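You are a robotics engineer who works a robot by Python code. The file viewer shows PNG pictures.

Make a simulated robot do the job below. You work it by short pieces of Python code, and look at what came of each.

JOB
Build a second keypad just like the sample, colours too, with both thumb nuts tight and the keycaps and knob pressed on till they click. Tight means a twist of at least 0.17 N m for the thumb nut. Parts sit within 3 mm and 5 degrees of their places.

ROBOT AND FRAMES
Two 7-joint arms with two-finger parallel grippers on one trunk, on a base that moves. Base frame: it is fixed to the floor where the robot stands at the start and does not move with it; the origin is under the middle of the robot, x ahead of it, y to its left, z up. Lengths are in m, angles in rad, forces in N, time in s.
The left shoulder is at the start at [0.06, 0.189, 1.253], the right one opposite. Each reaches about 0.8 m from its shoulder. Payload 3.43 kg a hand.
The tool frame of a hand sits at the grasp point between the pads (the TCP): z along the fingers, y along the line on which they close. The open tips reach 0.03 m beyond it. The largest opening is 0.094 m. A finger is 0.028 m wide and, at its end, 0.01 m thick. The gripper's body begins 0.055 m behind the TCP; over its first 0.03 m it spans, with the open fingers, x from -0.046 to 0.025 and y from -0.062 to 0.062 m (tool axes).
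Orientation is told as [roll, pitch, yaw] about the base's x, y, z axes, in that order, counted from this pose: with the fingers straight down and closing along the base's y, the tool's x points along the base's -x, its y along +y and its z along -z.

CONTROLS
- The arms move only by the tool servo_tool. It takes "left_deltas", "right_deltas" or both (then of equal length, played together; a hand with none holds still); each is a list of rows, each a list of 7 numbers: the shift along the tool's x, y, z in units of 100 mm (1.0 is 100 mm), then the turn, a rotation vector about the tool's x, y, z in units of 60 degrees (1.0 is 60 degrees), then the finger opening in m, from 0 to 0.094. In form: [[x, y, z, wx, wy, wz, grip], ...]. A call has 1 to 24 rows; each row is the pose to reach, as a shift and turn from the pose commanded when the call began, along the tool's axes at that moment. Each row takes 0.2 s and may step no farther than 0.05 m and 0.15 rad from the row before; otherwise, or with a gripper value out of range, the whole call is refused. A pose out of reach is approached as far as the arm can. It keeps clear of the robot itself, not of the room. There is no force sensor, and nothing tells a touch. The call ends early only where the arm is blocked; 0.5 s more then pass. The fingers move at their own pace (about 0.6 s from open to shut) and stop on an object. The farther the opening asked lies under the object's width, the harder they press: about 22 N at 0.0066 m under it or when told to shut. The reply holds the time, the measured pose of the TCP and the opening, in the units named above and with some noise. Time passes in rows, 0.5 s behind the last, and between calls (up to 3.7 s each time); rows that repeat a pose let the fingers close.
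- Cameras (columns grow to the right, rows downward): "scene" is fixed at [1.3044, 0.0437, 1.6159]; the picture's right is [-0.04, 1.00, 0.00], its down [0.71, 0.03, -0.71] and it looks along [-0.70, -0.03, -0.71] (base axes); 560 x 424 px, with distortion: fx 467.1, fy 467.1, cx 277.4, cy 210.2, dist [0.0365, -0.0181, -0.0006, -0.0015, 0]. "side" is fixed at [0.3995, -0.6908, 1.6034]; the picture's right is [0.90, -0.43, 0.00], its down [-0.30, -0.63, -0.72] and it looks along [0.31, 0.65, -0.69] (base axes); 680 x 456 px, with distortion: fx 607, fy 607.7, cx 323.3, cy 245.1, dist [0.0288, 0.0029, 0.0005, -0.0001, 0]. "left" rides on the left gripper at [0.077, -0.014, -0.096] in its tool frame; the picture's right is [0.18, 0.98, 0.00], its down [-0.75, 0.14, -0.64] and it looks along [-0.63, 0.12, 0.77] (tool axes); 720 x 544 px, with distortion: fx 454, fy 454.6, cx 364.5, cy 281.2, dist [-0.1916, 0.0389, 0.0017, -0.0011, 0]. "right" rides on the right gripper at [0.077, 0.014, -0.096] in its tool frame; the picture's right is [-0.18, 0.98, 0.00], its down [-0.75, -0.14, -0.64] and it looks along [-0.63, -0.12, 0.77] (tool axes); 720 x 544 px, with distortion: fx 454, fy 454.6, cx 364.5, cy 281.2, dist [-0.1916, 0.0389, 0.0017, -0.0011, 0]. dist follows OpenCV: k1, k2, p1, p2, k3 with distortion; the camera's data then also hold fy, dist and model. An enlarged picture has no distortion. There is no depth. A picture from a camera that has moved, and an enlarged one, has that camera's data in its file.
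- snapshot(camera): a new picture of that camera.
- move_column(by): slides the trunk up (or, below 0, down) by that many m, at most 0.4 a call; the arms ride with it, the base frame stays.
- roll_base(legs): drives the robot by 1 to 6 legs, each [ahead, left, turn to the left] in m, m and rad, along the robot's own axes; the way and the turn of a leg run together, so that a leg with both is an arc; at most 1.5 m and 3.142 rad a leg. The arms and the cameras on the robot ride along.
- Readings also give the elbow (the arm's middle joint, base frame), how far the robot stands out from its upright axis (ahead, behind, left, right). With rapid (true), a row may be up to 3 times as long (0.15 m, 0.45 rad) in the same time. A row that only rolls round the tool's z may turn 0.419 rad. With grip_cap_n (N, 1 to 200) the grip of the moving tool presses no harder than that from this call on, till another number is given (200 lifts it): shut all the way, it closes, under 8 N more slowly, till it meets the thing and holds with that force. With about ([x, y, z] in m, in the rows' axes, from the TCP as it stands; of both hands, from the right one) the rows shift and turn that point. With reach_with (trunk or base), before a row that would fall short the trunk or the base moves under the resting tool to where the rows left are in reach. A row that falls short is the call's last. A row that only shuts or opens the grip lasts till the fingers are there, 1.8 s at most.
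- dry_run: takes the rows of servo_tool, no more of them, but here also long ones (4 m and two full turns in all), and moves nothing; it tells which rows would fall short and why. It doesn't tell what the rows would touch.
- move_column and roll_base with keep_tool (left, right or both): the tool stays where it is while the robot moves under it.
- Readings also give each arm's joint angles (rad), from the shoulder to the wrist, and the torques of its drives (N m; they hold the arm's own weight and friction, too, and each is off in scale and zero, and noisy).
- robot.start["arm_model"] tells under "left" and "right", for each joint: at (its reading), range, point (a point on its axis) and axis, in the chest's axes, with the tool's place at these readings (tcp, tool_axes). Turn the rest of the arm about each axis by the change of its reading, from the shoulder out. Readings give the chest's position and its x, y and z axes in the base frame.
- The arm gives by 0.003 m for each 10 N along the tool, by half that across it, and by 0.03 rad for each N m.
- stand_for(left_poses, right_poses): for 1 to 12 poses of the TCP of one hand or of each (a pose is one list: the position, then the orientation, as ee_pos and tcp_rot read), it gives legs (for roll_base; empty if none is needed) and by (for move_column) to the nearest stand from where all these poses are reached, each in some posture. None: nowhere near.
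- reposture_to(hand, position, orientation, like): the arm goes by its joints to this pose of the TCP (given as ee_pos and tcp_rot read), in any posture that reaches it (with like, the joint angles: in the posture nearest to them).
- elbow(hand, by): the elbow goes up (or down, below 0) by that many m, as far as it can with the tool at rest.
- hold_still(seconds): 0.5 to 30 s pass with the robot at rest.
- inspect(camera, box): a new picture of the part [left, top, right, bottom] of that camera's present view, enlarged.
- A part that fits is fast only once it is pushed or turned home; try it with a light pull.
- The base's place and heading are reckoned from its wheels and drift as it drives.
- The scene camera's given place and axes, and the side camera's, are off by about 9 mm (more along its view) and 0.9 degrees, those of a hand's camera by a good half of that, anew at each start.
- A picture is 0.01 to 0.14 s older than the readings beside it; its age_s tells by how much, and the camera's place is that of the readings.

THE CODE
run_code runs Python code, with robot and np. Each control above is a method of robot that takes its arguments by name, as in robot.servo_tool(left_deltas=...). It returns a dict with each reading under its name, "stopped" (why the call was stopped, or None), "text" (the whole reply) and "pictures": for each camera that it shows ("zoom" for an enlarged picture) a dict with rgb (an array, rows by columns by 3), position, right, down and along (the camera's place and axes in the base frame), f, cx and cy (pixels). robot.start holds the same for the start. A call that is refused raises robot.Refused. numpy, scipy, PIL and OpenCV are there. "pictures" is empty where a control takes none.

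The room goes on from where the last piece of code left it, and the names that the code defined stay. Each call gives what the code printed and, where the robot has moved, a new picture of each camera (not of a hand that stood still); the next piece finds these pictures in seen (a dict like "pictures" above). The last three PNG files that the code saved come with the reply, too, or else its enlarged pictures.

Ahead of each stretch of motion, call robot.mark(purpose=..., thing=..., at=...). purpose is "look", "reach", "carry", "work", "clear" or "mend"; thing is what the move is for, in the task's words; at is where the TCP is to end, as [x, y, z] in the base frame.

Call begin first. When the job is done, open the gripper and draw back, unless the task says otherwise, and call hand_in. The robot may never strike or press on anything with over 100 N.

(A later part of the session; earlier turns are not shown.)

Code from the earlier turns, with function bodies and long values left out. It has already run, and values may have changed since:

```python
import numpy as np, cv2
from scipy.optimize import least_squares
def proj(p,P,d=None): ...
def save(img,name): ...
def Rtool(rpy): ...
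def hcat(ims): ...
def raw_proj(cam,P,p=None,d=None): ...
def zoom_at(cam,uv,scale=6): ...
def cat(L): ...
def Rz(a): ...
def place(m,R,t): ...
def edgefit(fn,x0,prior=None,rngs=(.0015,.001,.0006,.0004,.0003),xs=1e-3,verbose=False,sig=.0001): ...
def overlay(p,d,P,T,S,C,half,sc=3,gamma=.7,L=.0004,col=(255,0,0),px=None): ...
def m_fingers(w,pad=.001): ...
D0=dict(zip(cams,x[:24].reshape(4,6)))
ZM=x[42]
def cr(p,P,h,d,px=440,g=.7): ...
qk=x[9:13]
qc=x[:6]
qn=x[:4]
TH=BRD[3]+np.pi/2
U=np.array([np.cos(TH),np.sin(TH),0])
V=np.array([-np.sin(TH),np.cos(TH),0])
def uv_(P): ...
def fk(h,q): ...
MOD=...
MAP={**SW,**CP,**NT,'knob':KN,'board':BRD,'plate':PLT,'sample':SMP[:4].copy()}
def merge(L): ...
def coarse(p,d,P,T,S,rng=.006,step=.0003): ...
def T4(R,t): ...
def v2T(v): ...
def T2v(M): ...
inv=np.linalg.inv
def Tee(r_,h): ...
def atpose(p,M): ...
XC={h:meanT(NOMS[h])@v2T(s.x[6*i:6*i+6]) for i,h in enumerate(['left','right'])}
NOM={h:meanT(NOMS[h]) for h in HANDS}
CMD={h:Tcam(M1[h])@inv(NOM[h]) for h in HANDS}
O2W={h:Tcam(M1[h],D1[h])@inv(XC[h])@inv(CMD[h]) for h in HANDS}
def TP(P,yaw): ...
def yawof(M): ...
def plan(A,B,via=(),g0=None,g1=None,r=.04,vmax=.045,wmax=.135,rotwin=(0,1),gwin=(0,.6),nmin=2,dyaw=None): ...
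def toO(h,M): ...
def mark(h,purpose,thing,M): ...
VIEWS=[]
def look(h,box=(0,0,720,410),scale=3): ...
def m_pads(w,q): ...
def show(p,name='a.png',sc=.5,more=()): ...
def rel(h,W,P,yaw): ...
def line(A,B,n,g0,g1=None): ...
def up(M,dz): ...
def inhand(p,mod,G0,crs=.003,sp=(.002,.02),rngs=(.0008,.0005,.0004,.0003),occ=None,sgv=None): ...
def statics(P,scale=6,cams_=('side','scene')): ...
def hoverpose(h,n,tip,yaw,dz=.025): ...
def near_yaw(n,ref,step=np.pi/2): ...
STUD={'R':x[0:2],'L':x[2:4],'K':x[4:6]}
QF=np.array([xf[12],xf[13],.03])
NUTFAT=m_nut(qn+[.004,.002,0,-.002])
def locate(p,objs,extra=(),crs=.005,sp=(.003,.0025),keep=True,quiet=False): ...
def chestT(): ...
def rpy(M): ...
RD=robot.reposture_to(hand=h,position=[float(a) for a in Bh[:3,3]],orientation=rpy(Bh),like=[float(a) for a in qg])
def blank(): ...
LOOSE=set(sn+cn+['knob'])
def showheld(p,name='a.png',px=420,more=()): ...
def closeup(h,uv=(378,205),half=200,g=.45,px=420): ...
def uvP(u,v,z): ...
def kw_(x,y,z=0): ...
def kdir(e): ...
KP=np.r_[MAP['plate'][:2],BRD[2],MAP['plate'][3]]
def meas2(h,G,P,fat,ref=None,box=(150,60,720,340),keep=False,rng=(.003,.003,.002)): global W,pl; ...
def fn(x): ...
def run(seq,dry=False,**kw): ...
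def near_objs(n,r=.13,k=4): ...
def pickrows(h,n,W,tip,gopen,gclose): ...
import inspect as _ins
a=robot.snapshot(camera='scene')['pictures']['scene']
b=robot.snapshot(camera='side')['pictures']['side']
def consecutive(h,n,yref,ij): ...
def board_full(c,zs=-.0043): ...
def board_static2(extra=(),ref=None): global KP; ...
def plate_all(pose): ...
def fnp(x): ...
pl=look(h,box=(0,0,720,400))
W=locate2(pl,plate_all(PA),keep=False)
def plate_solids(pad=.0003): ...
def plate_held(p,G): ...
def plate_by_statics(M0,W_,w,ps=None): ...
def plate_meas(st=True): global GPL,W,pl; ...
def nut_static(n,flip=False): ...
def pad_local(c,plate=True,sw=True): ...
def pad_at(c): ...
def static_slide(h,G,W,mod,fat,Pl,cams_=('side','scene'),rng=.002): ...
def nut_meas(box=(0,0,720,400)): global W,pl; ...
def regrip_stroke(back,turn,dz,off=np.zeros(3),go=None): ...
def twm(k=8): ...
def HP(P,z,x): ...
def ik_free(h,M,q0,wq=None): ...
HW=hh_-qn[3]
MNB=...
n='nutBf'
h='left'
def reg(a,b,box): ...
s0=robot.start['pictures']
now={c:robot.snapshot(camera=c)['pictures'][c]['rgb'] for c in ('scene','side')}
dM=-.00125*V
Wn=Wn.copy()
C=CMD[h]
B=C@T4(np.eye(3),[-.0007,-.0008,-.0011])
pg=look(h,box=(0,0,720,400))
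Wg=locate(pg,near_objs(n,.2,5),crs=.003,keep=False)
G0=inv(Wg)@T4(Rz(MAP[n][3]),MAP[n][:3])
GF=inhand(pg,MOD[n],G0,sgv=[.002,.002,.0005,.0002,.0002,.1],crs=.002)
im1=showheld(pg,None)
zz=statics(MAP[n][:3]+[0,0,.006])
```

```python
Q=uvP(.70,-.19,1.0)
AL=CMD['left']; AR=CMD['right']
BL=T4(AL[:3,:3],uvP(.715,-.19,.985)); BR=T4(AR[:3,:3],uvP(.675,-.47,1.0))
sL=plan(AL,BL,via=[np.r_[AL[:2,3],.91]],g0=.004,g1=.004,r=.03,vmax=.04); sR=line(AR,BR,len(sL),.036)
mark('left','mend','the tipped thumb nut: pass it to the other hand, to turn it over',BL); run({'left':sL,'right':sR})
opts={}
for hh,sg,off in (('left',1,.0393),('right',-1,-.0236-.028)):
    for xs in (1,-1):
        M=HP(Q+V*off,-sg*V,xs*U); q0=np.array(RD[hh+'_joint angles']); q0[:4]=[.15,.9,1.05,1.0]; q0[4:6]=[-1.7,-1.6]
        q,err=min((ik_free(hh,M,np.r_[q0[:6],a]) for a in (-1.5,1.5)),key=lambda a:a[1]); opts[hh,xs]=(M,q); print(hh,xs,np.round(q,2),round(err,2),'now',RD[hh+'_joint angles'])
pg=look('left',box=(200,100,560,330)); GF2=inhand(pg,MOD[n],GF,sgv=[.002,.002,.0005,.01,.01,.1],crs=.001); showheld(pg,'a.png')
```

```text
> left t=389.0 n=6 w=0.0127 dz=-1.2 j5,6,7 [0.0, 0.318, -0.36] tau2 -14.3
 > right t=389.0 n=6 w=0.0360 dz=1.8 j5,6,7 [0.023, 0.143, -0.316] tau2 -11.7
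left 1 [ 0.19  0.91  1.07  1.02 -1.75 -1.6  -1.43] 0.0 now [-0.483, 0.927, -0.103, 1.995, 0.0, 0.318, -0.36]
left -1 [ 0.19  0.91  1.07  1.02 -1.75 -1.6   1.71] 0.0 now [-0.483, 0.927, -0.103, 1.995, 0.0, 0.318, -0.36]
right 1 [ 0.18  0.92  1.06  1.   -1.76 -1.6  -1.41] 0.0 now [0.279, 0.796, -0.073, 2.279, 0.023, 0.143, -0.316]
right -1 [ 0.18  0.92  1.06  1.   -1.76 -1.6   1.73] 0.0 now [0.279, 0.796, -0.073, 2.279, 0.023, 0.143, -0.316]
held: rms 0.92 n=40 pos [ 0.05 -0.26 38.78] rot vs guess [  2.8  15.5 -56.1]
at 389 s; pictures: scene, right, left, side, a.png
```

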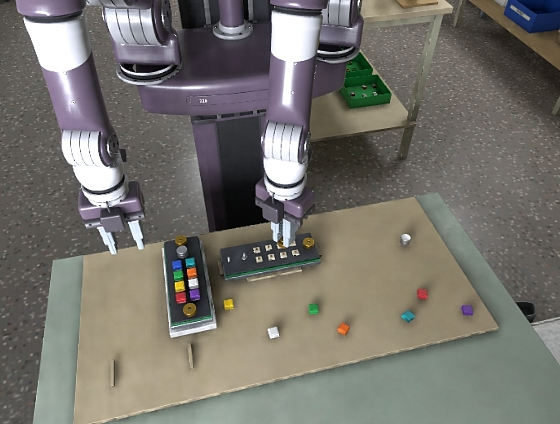

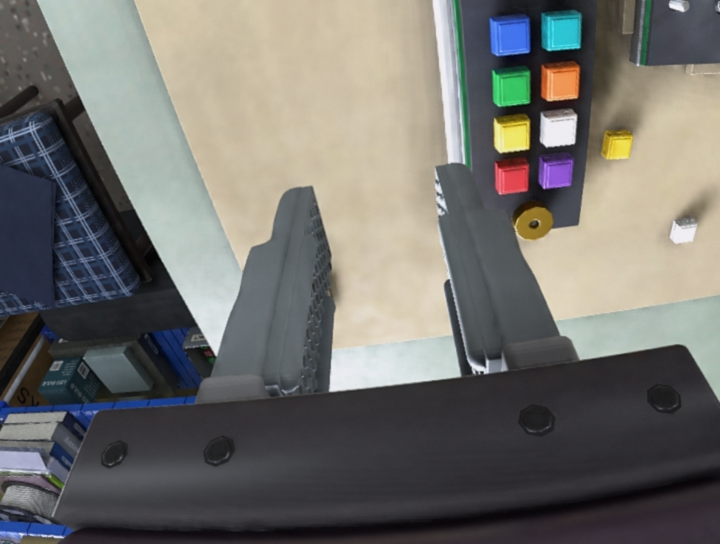

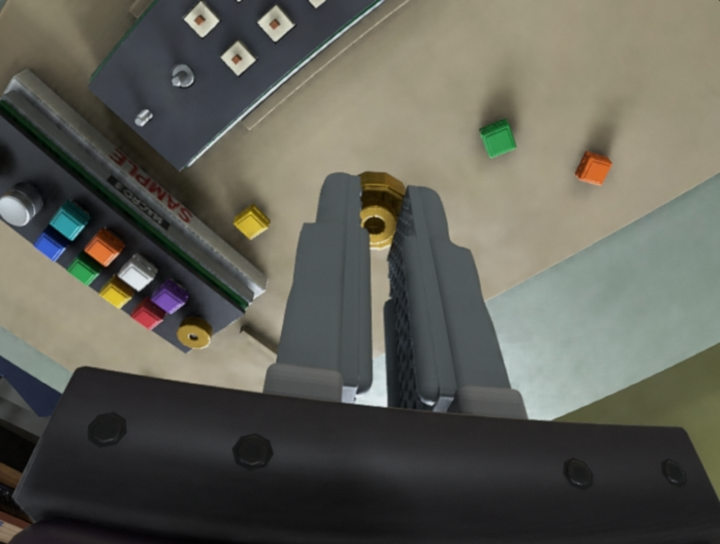

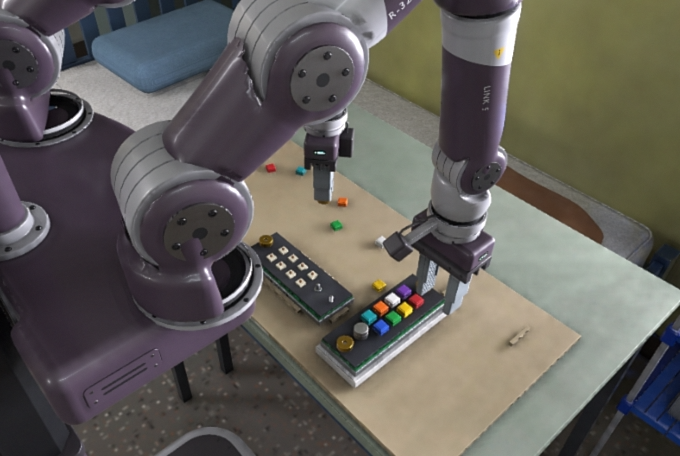

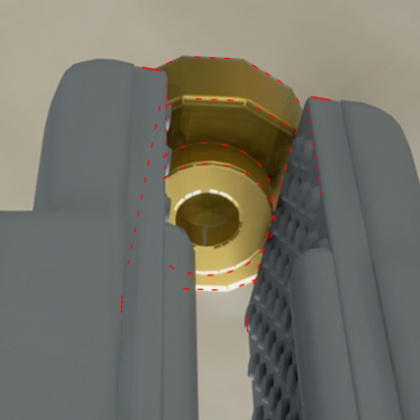

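```python
aF=np.arctan2(GF2[1,0],GF2[0,0]); aF=(aF+np.pi/12)%(np.pi/6)-np.pi/12; print('flats',aF)
ML=HP(Q+V*.039,-V,U)@T4(Rz(-aF),[0,0,0]); MR=HP(Q+V*(-.0236-.028),V,-U)
sol={}
for hh,M,j7 in (('left',ML,-1.4),('right',MR,1.7)):
    q0=np.array(RD[hh+'_joint angles'])
    for j3 in (.3,.6,1.):
        qq=q0.copy(); qq[2]=j3; qq[4:]=[-1.7,-1.6,j7]; q,err=ik_free(hh,M,qq,np.array([.2,.2,3,.2,.05,.05,.05])); sol[hh,j3]=q
        path=[chestT()@T4(*fk(hh,q0+(q-q0)*t)[:2]) for t in np.linspace(0,1,9)]
        print(hh,np.round(q,2),round(err,2),'elbow',np.round(uv_((chestT()@np.r_[fk(hh,q)[2][3],1])[:3]),2)); print('    ',[np.round(uv_(m[:3,3]),2).tolist() for m in path[1:-1]])
```

```text
flats -0.1404961644967207
left [ 0.19  1.27  0.3   1.62 -1.75 -1.56 -1.76] 0.0 elbow [0.68 0.05 1.27]
     [[0.77, -0.17, 0.97], [0.8, -0.16, 0.95], [0.82, -0.16, 0.94], [0.82, -0.17, 0.94], [0.81, -0.18, 0.94], [0.78, -0.18, 0.95], [0.74, -0.17, 0.97]]
left [ 0.19  1.13  0.6   1.41 -1.75 -1.57 -1.71] 0.0 elbow [0.66 0.05 1.27]
     [[0.77, -0.17, 0.97], [0.81, -0.17, 0.95], [0.83, -0.17, 0.95], [0.83, -0.17, 0.94], [0.82, -0.18, 0.95], [0.79, -0.18, 0.96], [0.75, -0.17, 0.98]]
left [ 0.19  0.94  1.    1.09 -1.75 -1.59 -1.6 ] 0.0 elbow [0.63 0.04 1.26]
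     [[0.77, -0.18, 0.97], [0.82, -0.17, 0.96], [0.84, -0.17, 0.95], [0.85, -0.18, 0.95], [0.83, -0.18, 0.95], [0.8, -0.18, 0.96], [0.75, -0.17, 0.98]]
right [ 0.18  1.27  0.3   1.6  -1.76 -1.56  1.54] 0.0 elbow [ 0.67 -0.44  1.27]
     [[0.72, -0.48, 0.98], [0.77, -0.47, 0.97], [0.8, -0.43, 0.96], [0.82, -0.39, 0.96], [0.82, -0.34, 0.96], [0.79, -0.29, 0.97], [0.75, -0.26, 0.98]]
right [ 0.18  1.13  0.6   1.39 -1.76 -1.57  1.6 ] 0.0 elbow [ 0.66 -0.44  1.27]
     [[0.72, -0.48, 0.98], [0.77, -0.47, 0.97], [0.81, -0.44, 0.96], [0.83, -0.39, 0.96], [0.82, -0.34, 0.96], [0.8, -0.29, 0.97], [0.75, -0.26, 0.98]]
right [ 0.18  0.95  1.    1.06 -1.76 -1.6   1.71] 0.0 elbow [ 0.63 -0.43  1.26]
     [[0.73, -0.48, 0.98], [0.78, -0.47, 0.97], [0.83, -0.44, 0.96], [0.85, -0.39, 0.96], [0.84, -0.34, 0.97], [0.81, -0.29, 0.98], [0.76, -0.26, 0.99]]
at 389 s; pictures: none, as the robot has not moved
```

```python
def repost(h,M,q):
    global RD
    r=robot.reposture_to(hand=h,position=[float(a) for a in M[:3,3]],orientation=rpy(M),like=[float(a) for a in q]); RD=r; CMD[h]=M.copy()
    print(h,r['stopped'],'t=%.1f'%r['time_s'],r[h+'_joint angles'],'w',r[h+'_width'],'ee-cmd',np.round(T2v(inv(M)@Tee(r,h))*1e3,1))
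    if r['stopped']: raise RuntimeError(r['stopped'])
print(rpy(ML),np.round(Rtool(rpy(ML))-ML[:3,:3],5).max(),np.round(Rtool(rpy(MR))-MR[:3,:3],5).max())
mark('left','mend','the tipped thumb nut: offer it to the other hand',ML); repost('left',ML,sol['left',.6])
a=robot.snapshot(camera='scene')['pictures']['scene']; b=robot.snapshot(camera='left')['pictures']['left']; save(hcat([a['rgb'],b['rgb']]),'a.png')
```

```text
[1.5707963267948968, 0.14049616449672064, -2.8550274933803665] 0.0 0.0
Traceback (most recent call last):
  File "code136", line 7, in <module>
    mark('left','mend','the tipped thumb nut: offer it to the other hand',ML); repost('left',ML,sol['left',.6])
                                                                               ~~~~~~^^^^^^^^^^^^^^^^^^^^^^^^^^
  File "code136", line 3, in repost
    r=robot.reposture_to(hand=h,position=[float(a) for a in M[:3,3]],orientation=rpy(M),like=[float(a) for a in q]); RD=r; CMD[h]=M.copy()
Refused: it found no way there; nothing moved
at 389 s; pictures: scene, side
```

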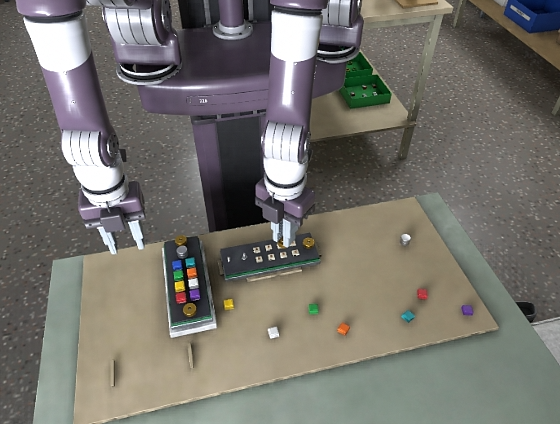

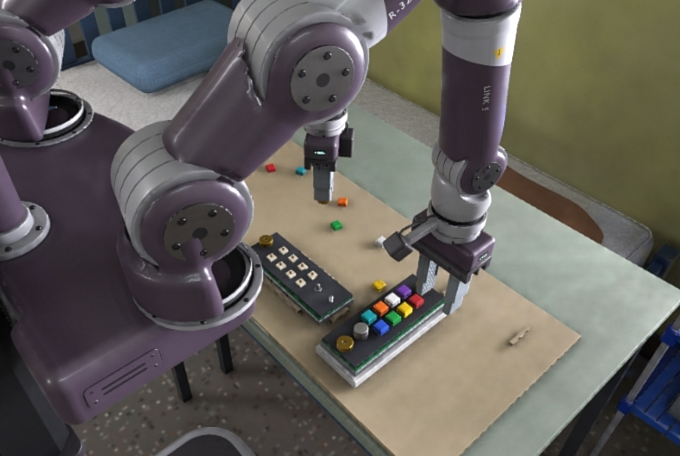

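```python
def jpath(h,A,B,q0,q1,lag=(.15,1.),zmin=.975,step=.135,n=None,j6win=(0,.85)):
    ts=np.linspace(0,1,201); Ms=[]
    for t in ts:
        q=q0+(q1-q0)*t; q[4]=q0[4]+(q1[4]-q0[4])*np.clip((t-lag[0])/(lag[1]-lag[0]),0,1); q[5]=q0[5]+(q1[5]-q0[5])*np.clip((t-j6win[0])/(j6win[1]-j6win[0]),0,1)
        Ms.append(chestT()@T4(*fk(h,q)[:2]))
    e0=T2v(inv(Ms[0])@A); e1=T2v(inv(Ms[-1])@B); Ms=[M@v2T(e0*(1-t)+e1*t) for M,t in zip(Ms,ts)]
    for M,t in zip(Ms,ts): M[2,3]=A[2,3]+(B[2,3]-A[2,3])*t+.3*(M[2,3]-(A[2,3]+(B[2,3]-A[2,3])*t))
    d=[T2v(inv(a)@b) for a,b in zip(Ms[:-1],Ms[1:])]; cost=np.r_[0,np.cumsum([max(np.linalg.norm(v[:3])/.045,np.linalg.norm(v[3:])/step) for v in d])]
    n=n or int(np.ceil(cost[-1]+1.3)); w=np.minimum(1,np.minimum((np.arange(n)+1)/1.8,(n-np.arange(n))/2.2)); c=np.cumsum(w)/w.sum()*cost[-1]; out=[]
    for ci in c:
        f=np.interp(ci,cost,np.arange(201)); i=min(int(f),199); out.append(Ms[i]@v2T(d[i]*(f-i)))
    out[-1]=B; return out,cost[-1]
qL0=np.array(RD['left_joint angles']); qR0=np.array(RD['right_joint angles'])
pL,cL=jpath('left',CMD['left'],ML,qL0,sol['left',.6]); pR,cR=jpath('right',CMD['right'],MR,qR0,sol['right',.6]); print(len(pL),cL,len(pR),cR)
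for hh,pp,g in (('left',pL,.004),('right',pR,.036)):
    for M in pp[::2]: print(hh,np.round(uv_(M[:3,3]),3),np.round(uv_(M[:3,2]),2),np.round(uv_(M[:3,0]),2))
    if len(pp)<=24: print(run({hh:[(M,g) for M in pp]},dry=True)['text'][:700])
blank()
```

```text
22 20.30222167489791 22 20.248594533815467
left [ 0.732 -0.188  0.984] [ 0.06 -0.03 -1.  ] [-0.64  0.77 -0.06]
left [ 0.79  -0.176  0.981] [ 0.28 -0.11 -0.95] [-0.52  0.82 -0.25]
left [ 0.821 -0.17   0.98 ] [ 0.4  -0.18 -0.9 ] [-0.3   0.9  -0.31]
left [ 0.844 -0.169  0.981] [ 0.49 -0.27 -0.83] [-0.05  0.94 -0.34]
left [ 0.858 -0.173  0.982] [ 0.55 -0.39 -0.74] [ 0.19  0.92 -0.34]
left [ 0.861 -0.179  0.985] [ 0.56 -0.53 -0.64] [ 0.43  0.84 -0.32]
left [ 0.854 -0.186  0.988] [ 0.54 -0.67 -0.52] [ 0.64  0.72 -0.28]
left [ 0.836 -0.191  0.993] [ 0.47 -0.8  -0.38] [ 0.8   0.56 -0.21]
left [ 0.807 -0.191  0.998] [ 0.36 -0.91 -0.21] [ 0.91  0.39 -0.13]
left [ 0.771 -0.182  1.005] [ 0.23 -0.97 -0.03] [ 0.97  0.23 -0.03]
left [ 0.715 -0.158  1.001] [ 0.05 -1.   -0.  ] [0.99 0.05 0.1 ]
every row is in reach
right [ 0.688 -0.473  0.999] [ 0.05 -0.02 -1.  ] [-1.    0.05 -0.05]
right [ 0.734 -0.485  0.995] [ 0.23 -0.07 -0.97] [-0.95  0.22 -0.24]
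right [ 0.789 -0.481  0.993] [ 0.45 -0.06 -0.89] [-0.86  0.23 -0.45]
right [ 0.833 -0.451  0.993] [ 0.63  0.08 -0.77] [-0.76  0.22 -0.61]
right [ 0.855 -0.408  0.995] [ 0.72  0.28 -0.63] [-0.69  0.27 -0.67]
right [ 0.858 -0.363  0.998] [ 0.72  0.49 -0.49] [-0.67  0.34 -0.66]
right [ 0.845 -0.323  1.001] [ 0.66  0.67 -0.34] [-0.7   0.39 -0.59]
right [ 0.82  -0.29   1.005] [ 0.54  0.82 -0.2 ] [-0.78  0.4  -0.49]
right [ 0.789 -0.267  1.008] [ 0.4   0.92 -0.05] [-0.86  0.35 -0.36]
right [ 0.751 -0.252  1.007] [0.23 0.97 0.01] [-0.95  0.22 -0.21]
right [ 0.71  -0.243  1.001] [0.04 1.   0.  ] [-1.    0.04 -0.04]
every row is in reach
at 389 s; pictures: scene, side
```

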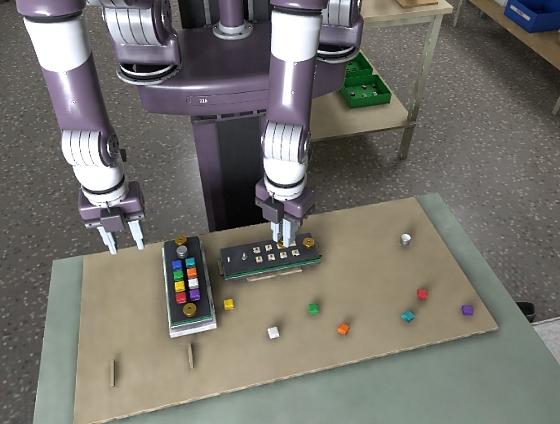

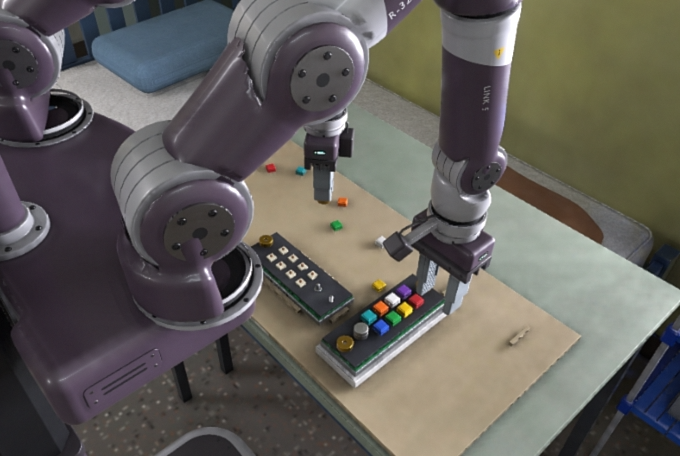

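```python
def straighten(pp,A,B,k=.4):
    out=[]; d=np.r_[0,np.cumsum([np.linalg.norm(T2v(inv(a)@b)[3:]) for a,b in zip([A]+pp[:-1],pp)])][1:]; d/=d[-1]
    for M,t in zip(pp,d):
        L_=A[:3,3]+(B[:3,3]-A[:3,3])*t; M=M.copy(); M[:3,3]=L_+k*U*((M[:3,3]-L_)@U); out.append(M)
    return out
pL2=straighten(pL,CMD['left'],ML); pR2=straighten(pR,CMD['right'],MR)
for a,b in zip(pL2,pR2): print(np.round(uv_(a[:3,3]),3),np.round(uv_(b[:3,3]),3),'tips apart %.3f'%np.linalg.norm((a@[0,0,.04,1]-b@[0,0,.03,1])[:3]),round(np.linalg.norm(T2v(inv(a)@b)[:3]),3))
SEQ={'left':[(M,.004) for M in pL2],'right':[(M,.036) for M in pR2]}
print(max(np.linalg.norm(T2v(inv(a)@b)[3:]) for pp in (pL2,pR2) for a,b in zip(pp[:-1],pp[1:])))
print(run(SEQ,dry=True)['text'][:900]); blank()
```

```text
[ 0.722 -0.189  0.985] [ 0.681 -0.464  1.   ] tips apart 0.278 0.278
[ 0.734 -0.187  0.986] [ 0.691 -0.453  1.   ] tips apart 0.269 0.27
[ 0.744 -0.185  0.987] [ 0.701 -0.442  1.   ] tips apart 0.260 0.261
[ 0.75  -0.183  0.988] [ 0.712 -0.432  1.   ] tips apart 0.250 0.252
[ 0.755 -0.182  0.988] [ 0.724 -0.421  1.   ] tips apart 0.238 0.242
[ 0.76  -0.18   0.989] [ 0.734 -0.41   1.   ] tips apart 0.224 0.232
[ 0.764 -0.178  0.99 ] [ 0.743 -0.399  1.   ] tips apart 0.210 0.223
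[ 0.767 -0.176  0.99 ] [ 0.749 -0.388  1.   ] tips apart 0.196 0.213
[ 0.769 -0.174  0.991] [ 0.753 -0.377  1.   ] tips apart 0.181 0.204
[ 0.769 -0.172  0.992] [ 0.755 -0.366  1.   ] tips apart 0.166 0.195
[ 0.769 -0.17   0.993] [ 0.756 -0.355  1.   ] tips apart 0.151 0.186
[ 0.768 -0.168  0.993] [ 0.754 -0.344  1.   ] tips apart 0.136 0.177
[ 0.765 -0.167  0.994] [ 0.752 -0.333  1.   ] tips apart 0.122 0.167
[ 0.762 -0.165  0.995] [ 0.748 -0.322  1.   ] tips apart 0.108 0.158
[ 0.757 -0.163  0.995] [ 0.744 -0.311  1.   ] tips apart 0.094 0.149
[ 0.751 -0.161  0.996] [ 0.738 -0.3    1.   ] tips apart 0.081 0.14
[ 0.745 -0.159  0.997] [ 0.733 -0.289  1.   ] tips apart 0.069 0.131
[ 0.737 -0.157  0.998] [ 0.726 -0.279  1.   ] tips apart 0.057 0.122
[ 0.729 -0.155  0.998] [ 0.719 -0.268  1.   ] tips apart 0.046 0.113
[ 0.718 -0.154  0.999] [ 0.711 -0.257  1.   ] tips apart 0.035 0.103
[ 0.706 -0.152  1.   ] [ 0.704 -0.247  1.   ] tips apart 0.025 0.095
[ 0.7   -0.151  1.   ] [ 0.7   -0.242  1.   ] tips apart 0.021 0.091
0.13101673618890766
every row is in reach
at 389 s; pictures: scene, side
```

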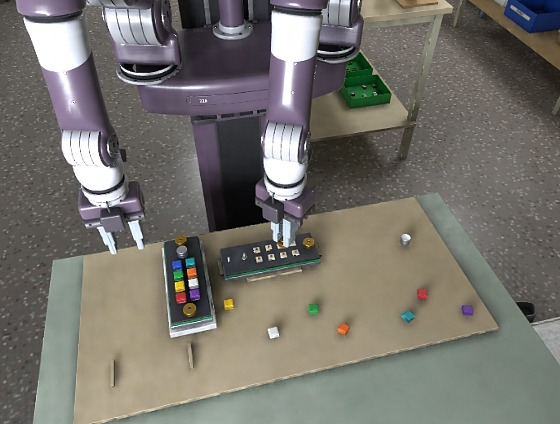

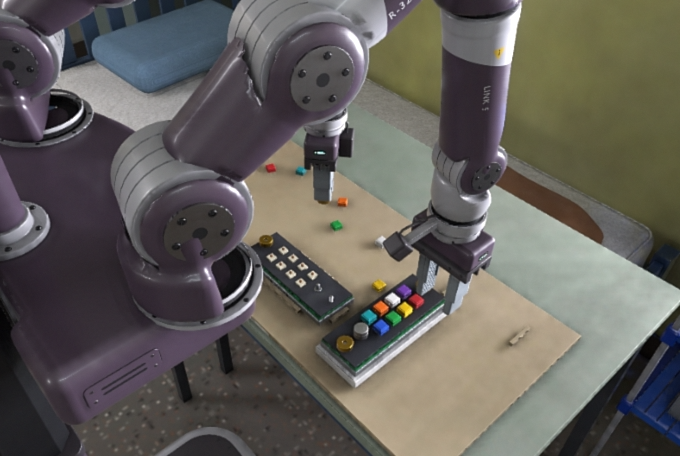

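```python
mark('left','mend','the tipped thumb nut: offer it to the other hand, to turn it over',ML)
try: run(SEQ)
except RuntimeError as ex: print(ex, RD['text'][:1500])
print(RD['left_joint angles'],RD['right_joint angles']); blank()
```

```text
> left t=394.6 n=22 w=0.0127 dz=-0.5 j5,6,7 [-1.747, -1.559, -1.803] tau2 -14.9
 > right t=394.6 n=22 w=0.0360 dz=-1.0 j5,6,7 [-1.772, -1.566, 1.543] tau2 -13.2
[0.19, 1.401, 0.042, 1.789, -1.747, -1.559, -1.803] [0.188, 1.227, 0.389, 1.553, -1.772, -1.566, 1.543]
at 395 s; pictures: scene, right, left, side
```

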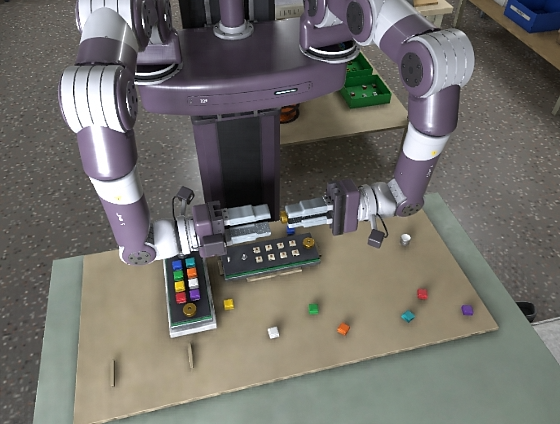

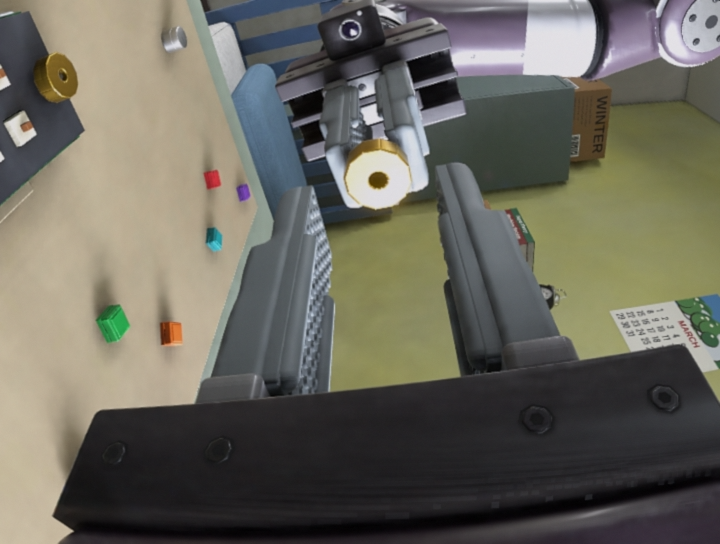

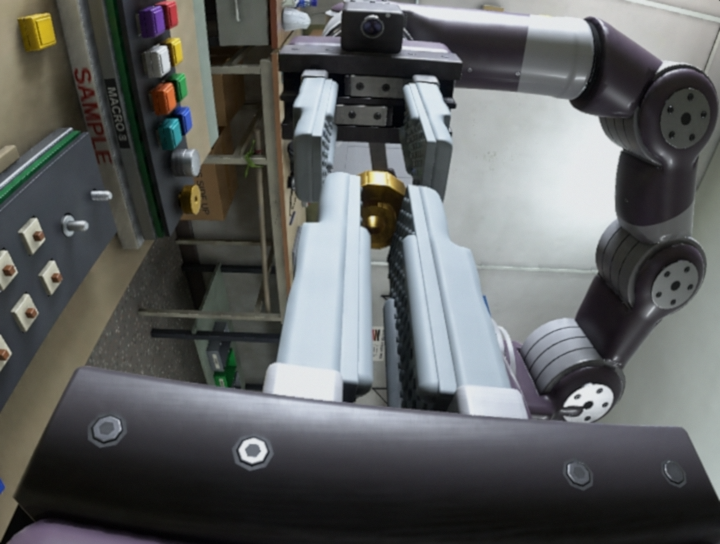

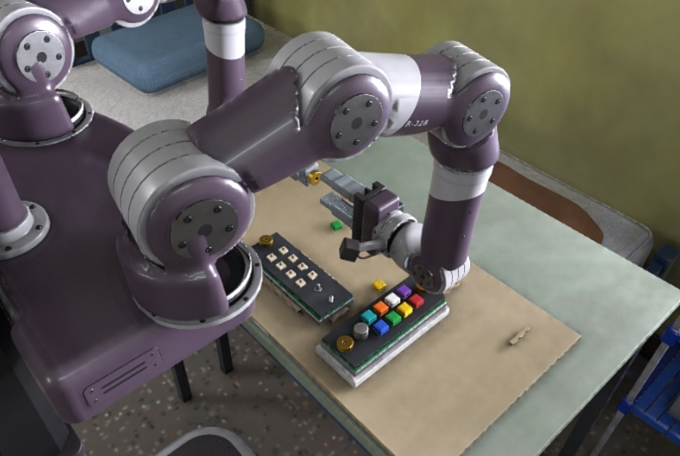

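```python
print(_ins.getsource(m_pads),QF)
def handover_meas():
    pr=look('right',box=(230,60,540,300),scale=4); plf=look('left',box=(230,60,540,300),scale=4)
    GF_=inhand(plf,MNB,GF2,sgv=[.002,.002,.0003,.01,.01,.1],crs=.001)
    X0=inv(O2W['right']@pr['rep']@inv(NOM['right']))@(O2W['left']@plf['rep']@inv(NOM['left']))     # left tool in the right tool's frame
    FL=T4(np.diag([1.,-1,-1]),[0,0,qn[1]])       # upright nut's frame in the flipped model's frame
    qr=atpose(pr,XC['right']); ql=atpose(plf,XC['left']); wr=RD['right_width']
    Sr=m_fingers(wr,.0005); Sl=m_fingers(RD['left_width'],.0005)+place(MNB,GF_[:3,:3],GF_[:3,3])[2]
    tips=cat([(np.array([[x,s*wr/2+s*d,.03] for x in np.linspace(-.011,.011,8)]),np.tile([1.,0,0],(8,1))) for s in (1,-1) for d in (0,)])
    def fn(x):
        X=X0@v2T(x); N=X@GF_@FL; m=place(MOD['nutA'],N[:3,:3],N[:3,3]); return [(qr,None,m[0],m[1],m[2]+Sr)]
    f=fn(np.zeros(6))[0]; c=coarse(qr,None,f[2],f[3],f[4],.006,step=.0003)
    x=least_squares(lambda x:np.r_[(proj(qr,c[0]+X0[:3,:3]@x)[0]-c[1])/.5,x/.003],np.zeros(3),x_scale=1e-3).x
    x=edgefit(fn,np.r_[x,0,0,0],lambda x:x/np.array([.003,.003,.003,.003,.003,.05]),rngs=(.0008,.0005,.0004,.0003)); X=X0@v2T(x); N=X@GF_@FL
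    print('kin',np.round((X0@GF_@FL)[:3,3]*1e3,2),'fit: nut foot in right tool',np.round(N[:3,3]*1e3,2),'axis',np.round(N[:3,2],3),'flats %.3f'%((np.arctan2(N[1,0],N[0,0])+np.pi/12)%(np.pi/6)-np.pi/12),'rms %.2f'%edgefit.last['rms'],edgefit.last['n'])
    Xi=inv(X); mp=merge([place((*tips,[]),Xi[:3,:3],Xi[:3,3]),place(m_pads(wr,QF),Xi[:3,:3],Xi[:3,3])])
    f=fn(x)[0]; i1=overlay(qr,None,f[2],f[3],f[4],N[:3,3],.03,px=480,L=.0003); i2=overlay(ql,None,mp[0],mp[1],[],(Xi@[0,0,.03,1])[:3],.035,px=480,L=.0004)
    z=zoom_at('scene',raw_proj('scene',(O2W['left']@CMD['left']@[0,0,.04,1])[:3],d=D0['scene'])[0])
    save(hcat([i1,i2,z['rgb']]),'a.png'); return N,X
N,X=handover_meas()
```

```text
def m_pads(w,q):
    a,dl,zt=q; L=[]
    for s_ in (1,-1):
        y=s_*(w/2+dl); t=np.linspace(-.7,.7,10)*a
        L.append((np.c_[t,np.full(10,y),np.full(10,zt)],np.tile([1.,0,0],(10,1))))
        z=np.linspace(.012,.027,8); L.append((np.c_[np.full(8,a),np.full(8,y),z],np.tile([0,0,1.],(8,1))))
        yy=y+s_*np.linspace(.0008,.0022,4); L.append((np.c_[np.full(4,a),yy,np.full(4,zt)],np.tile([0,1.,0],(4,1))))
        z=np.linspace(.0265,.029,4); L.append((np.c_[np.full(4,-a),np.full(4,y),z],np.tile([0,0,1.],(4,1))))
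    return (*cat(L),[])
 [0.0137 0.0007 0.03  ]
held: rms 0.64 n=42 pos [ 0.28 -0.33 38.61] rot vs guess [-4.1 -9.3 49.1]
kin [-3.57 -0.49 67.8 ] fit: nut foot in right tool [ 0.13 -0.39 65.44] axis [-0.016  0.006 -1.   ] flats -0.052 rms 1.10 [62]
at 395 s; pictures: a.png
```

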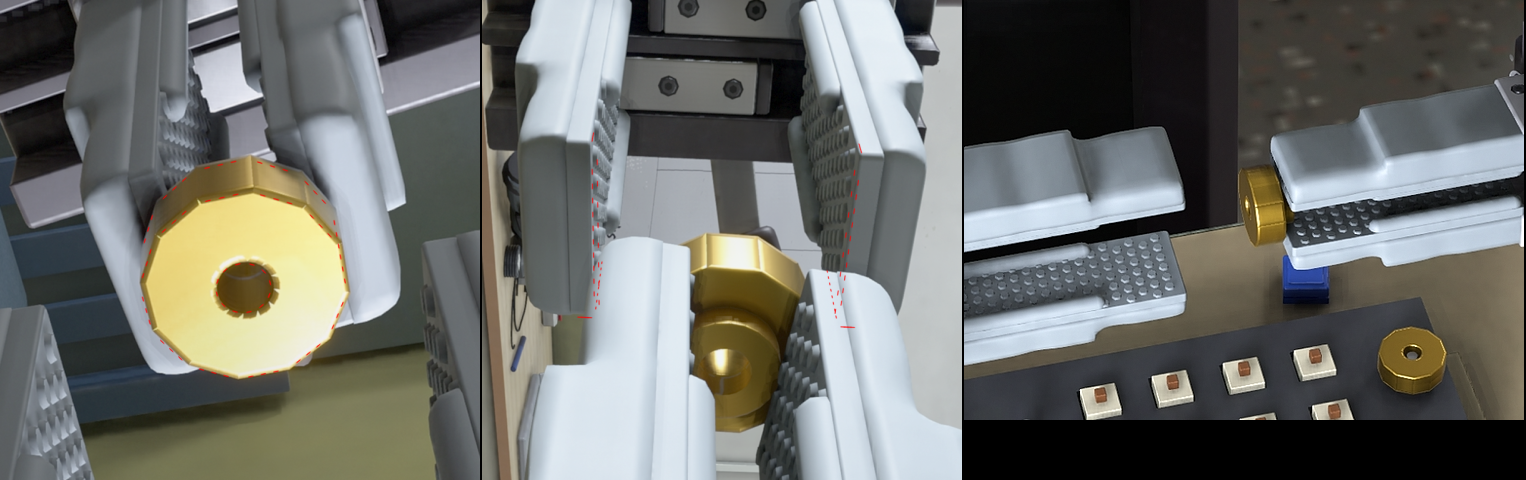

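```python
C=CMD['right']; B=C@T4(Rz(-.045),[0.,-.0004,.0278]); s=line(C,B,4,.034)
r_=run({'right':s},dry=True); print(r_['text'][:300])
if 'every row' in r_['text']:
    mark('right','mend','the thumb nut: take it by its wheel from the other hand',B); run({'right':s}); N,X=handover_meas()
```

```text
every row is in reach
 > right t=396.3 n=4 w=0.0343 dz=-0.4 j5,6,7 [-1.691, -1.566, 1.491] tau2 -13.0
held: rms 0.63 n=42 pos [ 0.27 -0.27 38.61] rot vs guess [ -6.2 -10.3  56.1]
kin [-4.3   0.9  39.71] fit: nut foot in right tool [-2.3   0.97 41.01] axis [-0.006  0.004 -1.   ] flats 0.004 rms 0.94 [47]
at 396 s; pictures: scene, right, side, a.png
```

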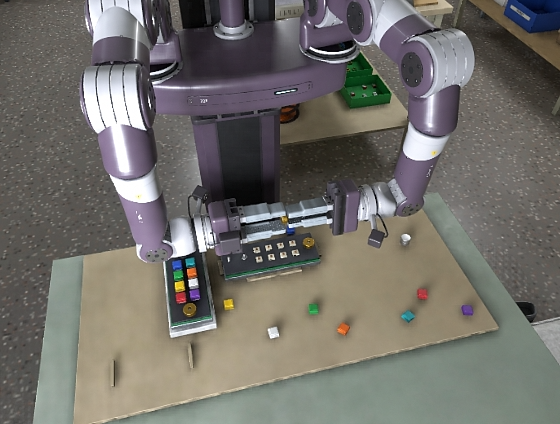

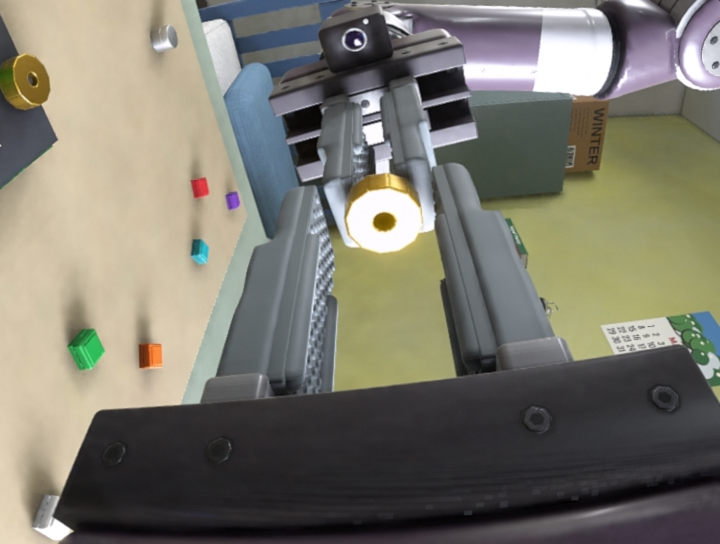

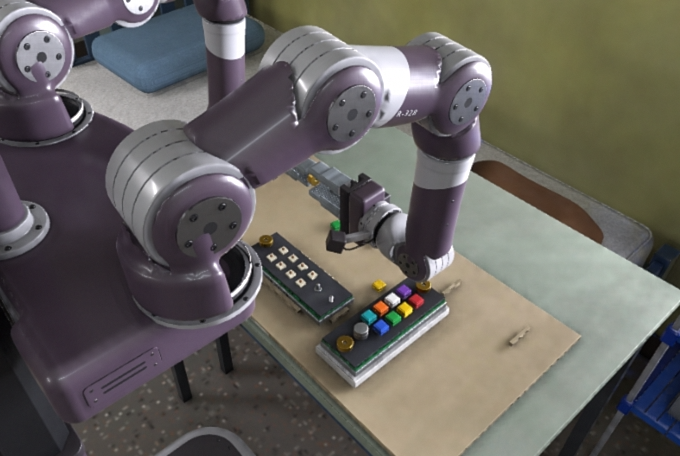

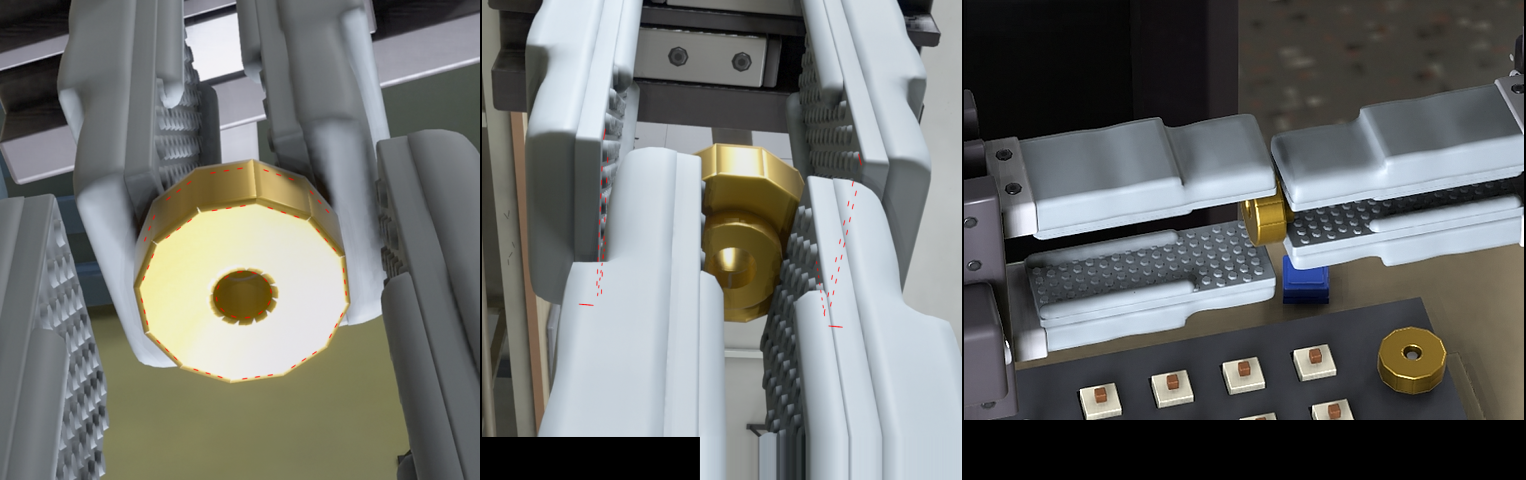

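```python
C=CMD['right']; B=C@T4(np.eye(3),[0.,.0009,.0007]); run({'right':[(B,.034),(B,.012)]})
if .0215<RD['right_width']<.025:
    A=CMD['left']; mark('left','clear','the thumb nut, now in the right hand',A@T4(np.eye(3),[0,0,-.02])); run({'left':[(A,.024)]+line(A,A@T4(np.eye(3),[0,0,-.012]),2,.024)})
pr=look('right',box=(230,60,540,300),scale=4); G=T4(np.diag([1.,-1,-1]),[0,0,.037]); G=inhand(pr,MOD['nutA'],G,sgv=[.002,.002,.001,.003,.003,.05],crs=.002)
z=zoom_at('scene',raw_proj('scene',(O2W['left']@CMD['left']@[0,0,.05,1])[:3],d=D0['scene'])[0]); save(hcat([showheld(pr,None),z['rgb']]),'a.png'); print(qc,qk)
```

```text
> right t=397.0 n=2 w=0.0229 dz=-1.6 j5,6,7 [-1.689, -1.566, 1.492] tau2 -12.9
 > left t=398.3 n=3 w=0.0235 dz=-2.3 j5,6,7 [-1.782, -1.559, -1.792] tau2 -14.9
held: rms 0.96 n=40 pos [ 0.12  0.26 37.63] rot vs guess [-0.1  2.6 21.3]
[0.0177 0.0033 0.0178 0.0083 0.0135 0.0096] [0.0219 0.009  0.0212 0.0158]
at 398 s; pictures: scene, right, left, side, a.png
```

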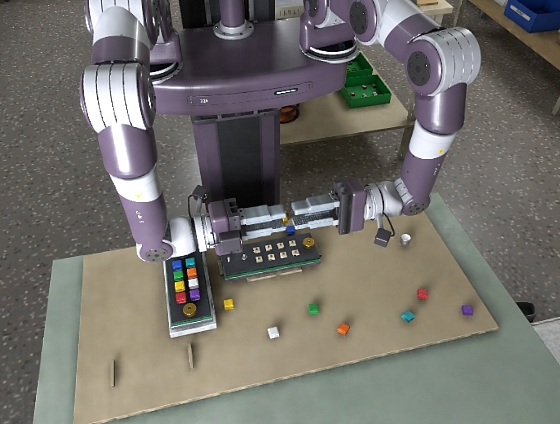

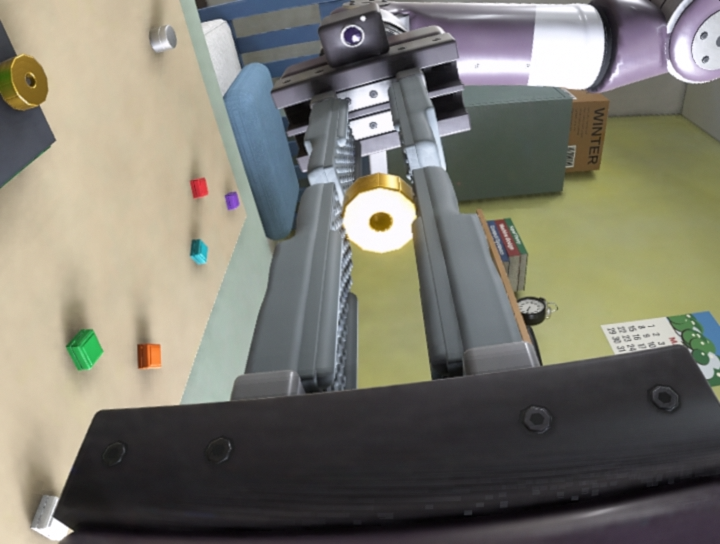

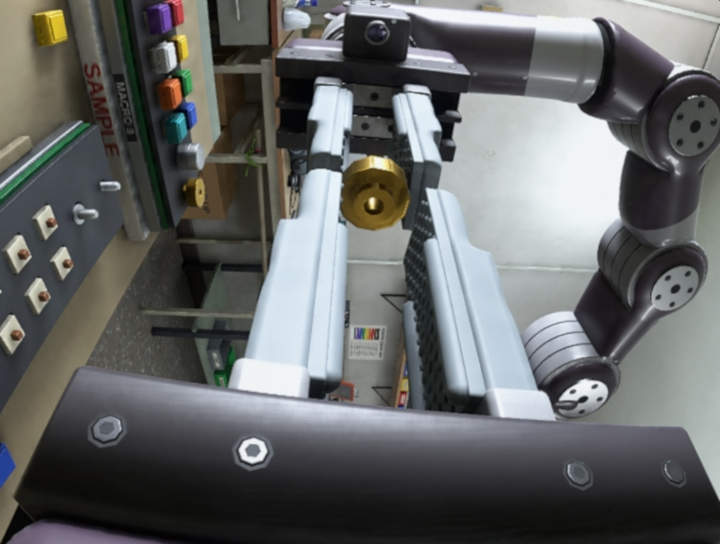

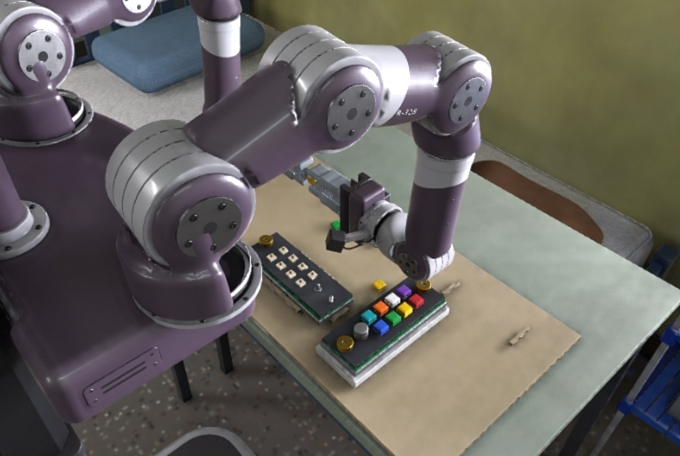

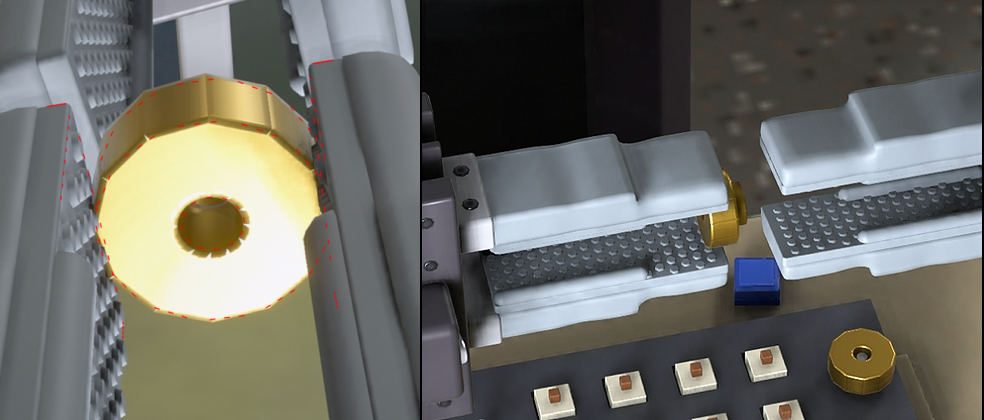

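```python
GN=G.copy(); GN[:3,3]=[.5e-3,.26e-3,.037]; PN=kw_(*STUD['R'],.0164); PN_l=STUD['R']
Wt=TP(PN+[0,0,.005+GN[2,3]],KP[3]+np.pi/2); Wt[:3,3]-=Wt[:3,:3]@np.r_[GN[:2,3],0]; BR=toO('right',Wt)
BL=hoverpose('left','red',0.,near_yaw('red',TH-1.9)); SEQ={}
for hh,B,g,j7,dz in (('left',BL,.028,-2.1,.05),('right',BR,.012,.34,.035)):
    q0=np.array(RD[hh+'_joint angles']); qq=q0.copy(); qq[4:]=[0,0.1,j7]; Bh=up(B,dz); q1,err=ik_free(hh,Bh,qq,np.array([.1,.1,.3,.1,5,1 if hh=='right' else .05,.05])); print(hh,np.round(q1,2),err)
    pp,c=jpath(hh,CMD[hh],Bh,q0,q1,lag=(0,.85),j6win=(.1,1.),step=.142); pp=straighten(pp,CMD[hh],Bh)
    pp=pp[:-1]+[M for M,_ in line(pp[-2],B,3,g)]; print(len(pp),c); SEQ[hh]=[(M,g) for M in pp]
    for M in pp[::2]+[pp[-1]]: print('  ',np.round(uv_(M[:3,3]),3),np.round(uv_(M[:3,2]),2),'cam z %.3f'%(M@[.077,0,-.096,1])[2],'wrist',np.round(uv_((M@[0,0,-.205,1])[:3]),2))
    print(max(np.linalg.norm(T2v(inv(a)@b)[3:]) for a,b in zip(pp[:-1],pp[1:])),max(np.linalg.norm(T2v(inv(a)@b)[:3]) for a,b in zip(pp[:-1],pp[1:])))
if max(map(len,SEQ.values()))<=24: print(run(SEQ,dry=True)['text'][:900])
blank()
```

```text
left [ 0.21  1.15  0.01  1.57  0.    0.4  -2.14] 8.010153818042408e-05
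21 17.573265001679612
   [ 0.71  -0.132  0.997] [ 0.07 -1.   -0.01] cam z 1.011 wrist [0.69 0.07 1.  ]
   [ 0.74  -0.107  0.988] [ 0.29 -0.95 -0.11] cam z 1.018 wrist [0.68 0.09 1.01]
   [ 0.766 -0.082  0.978] [ 0.46 -0.84 -0.3 ] cam z 1.031 wrist [0.67 0.09 1.04]
   [ 0.789 -0.057  0.969] [ 0.59 -0.66 -0.46] cam z 1.041 wrist [0.67 0.08 1.06]
   [ 0.806 -0.033  0.959] [ 0.66 -0.44 -0.61] cam z 1.047 wrist [0.67 0.06 1.08]
   [ 0.817 -0.008  0.95 ] [ 0.64 -0.22 -0.73] cam z 1.048 wrist [0.68 0.04 1.1 ]
   [0.821 0.017 0.94 ] [ 0.55 -0.04 -0.84] cam z 1.045 wrist [0.71 0.02 1.11]
   [0.819 0.042 0.931] [ 0.38  0.06 -0.92] cam z 1.037 wrist [0.74 0.03 1.12]
   [0.814 0.066 0.922] [ 0.18  0.04 -0.98] cam z 1.023 wrist [0.78 0.06 1.12]
   [0.81  0.079 0.896] [ 0.04  0.01 -1.  ] cam z 0.994 wrist [0.8  0.08 1.1 ]
   [0.808 0.083 0.865] [-0. -0. -1.] cam z 0.961 wrist [0.81 0.08 1.07]
   [0.808 0.083 0.865] [-0. -0. -1.] cam z 0.961 wrist [0.81 0.08 1.07]
0.13925830249729249 0.022229780573124337
right [-0.33  0.67  0.61  1.89  0.01 -0.03  0.32] 0.013348674177974482
19 15.232826890264302
   [ 0.704 -0.216  0.998] [ 0.06  1.   -0.  ] cam z 0.991 wrist [ 0.69 -0.42  1.  ]
   [ 0.714 -0.225  0.988] [ 0.24  0.96 -0.11] cam z 0.981 wrist [ 0.66 -0.42  1.01]
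   [ 0.72  -0.235  0.978] [ 0.38  0.87 -0.3 ] cam z 0.981 wrist [ 0.64 -0.41  1.04]
   [ 0.722 -0.245  0.968] [ 0.48  0.72 -0.49] cam z 0.983 wrist [ 0.62 -0.39  1.07]
   [ 0.718 -0.255  0.958] [ 0.52  0.53 -0.67] cam z 0.987 wrist [ 0.61 -0.36  1.1 ]
   [ 0.706 -0.265  0.948] [ 0.47  0.31 -0.82] cam z 0.995 wrist [ 0.61 -0.33  1.12]
   [ 0.685 -0.274  0.938] [ 0.33  0.12 -0.94] cam z 1.005 wrist [ 0.62 -0.3   1.13]
   [ 0.66  -0.284  0.928] [ 0.13  0.04 -0.99] cam z 1.014 wrist [ 0.63 -0.29  1.13]
   [ 0.646 -0.289  0.908] [ 0.03  0.01 -1.  ] cam z 1.002 wrist [ 0.64 -0.29  1.11]
   [ 0.643 -0.291  0.886] [-0. -0. -1.] cam z 0.982 wrist [ 0.64 -0.29  1.09]
   [ 0.643 -0.291  0.886] [-0. -0. -1.] cam z 0.982 wrist [ 0.64 -0.29  1.09]
0.13587181839936502 0.01598757916648422
every row is in reach
at 398 s; pictures: scene, side
```

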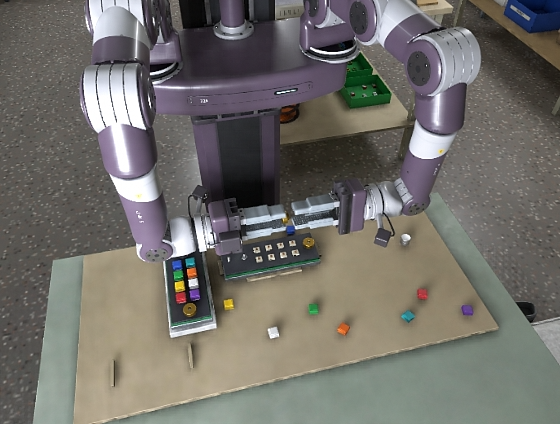

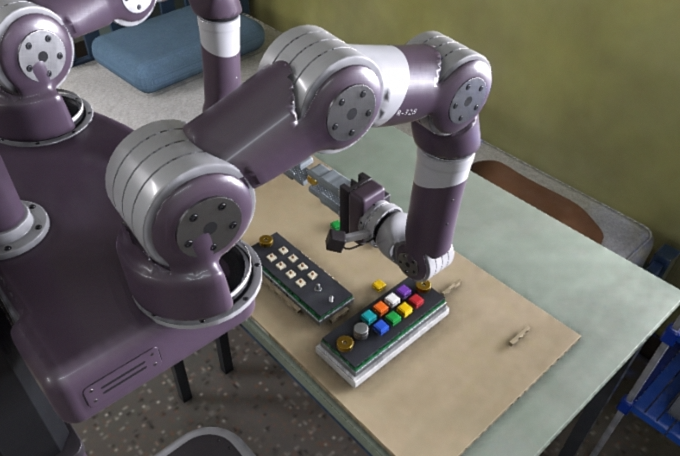

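```python
mark('right','carry','the second thumb nut onto the right stud',up(BR,-.012))
run(SEQ); h='right'; n='nutA'; G=GN.copy()
e,ya=meas2(h,G,PN,NUTFAT,ref=pad_at,box=(60,0,720,360),keep=True); show(pl,'a.png')
G=inhand(pl,MOD[n],G,sgv=[.002,.002,.00002,.0002,.0002,.05],crs=.001)
G2,im=static_slide(h,G,W,MOD[n],NUTFAT,np.r_[STUD['R'],.02]); save(hcat([im,showheld(pl,None,360)]),'b.png'); print(kdir((W@G)[:3,3]-PN)*1e3,kdir((W@G2)[:3,3]-PN)*1e3)
```

```text
> left t=404.4 n=21 w=0.0278 dz=1.9 j5,6,7 [0.007, 0.34, -2.154] tau2 -17.4
 > right t=404.4 n=19 w=0.0224 dz=1.1 j5,6,7 [-0.049, -0.122, 0.367] tau2 -11.8
right rms 1.09 n=445 yaw -0.0059 tilt [5.9 4.9] vs pred [ 0.8  1.4 -1.6]
   part vs target [-0.19 -0.16  3.98] yaw -20.0 mrad
held: rms 1.04 n=62 pos [ 0.55 -0.11 37.  ] rot vs guess [  -0.3   -0.  -107.8]
   statics: ref off [array([ 0.1 , -0.07]), array([ 0.06, -0.21])] slide -0.05 [21, 51] rms 1.15 grip [ 0.57 -0.11 36.96]
[ 0.1876 -0.2069  3.9765] [ 0.1852 -0.2314  4.0165]
at 404 s; pictures: scene, right, left, side, a.png, b.png
```

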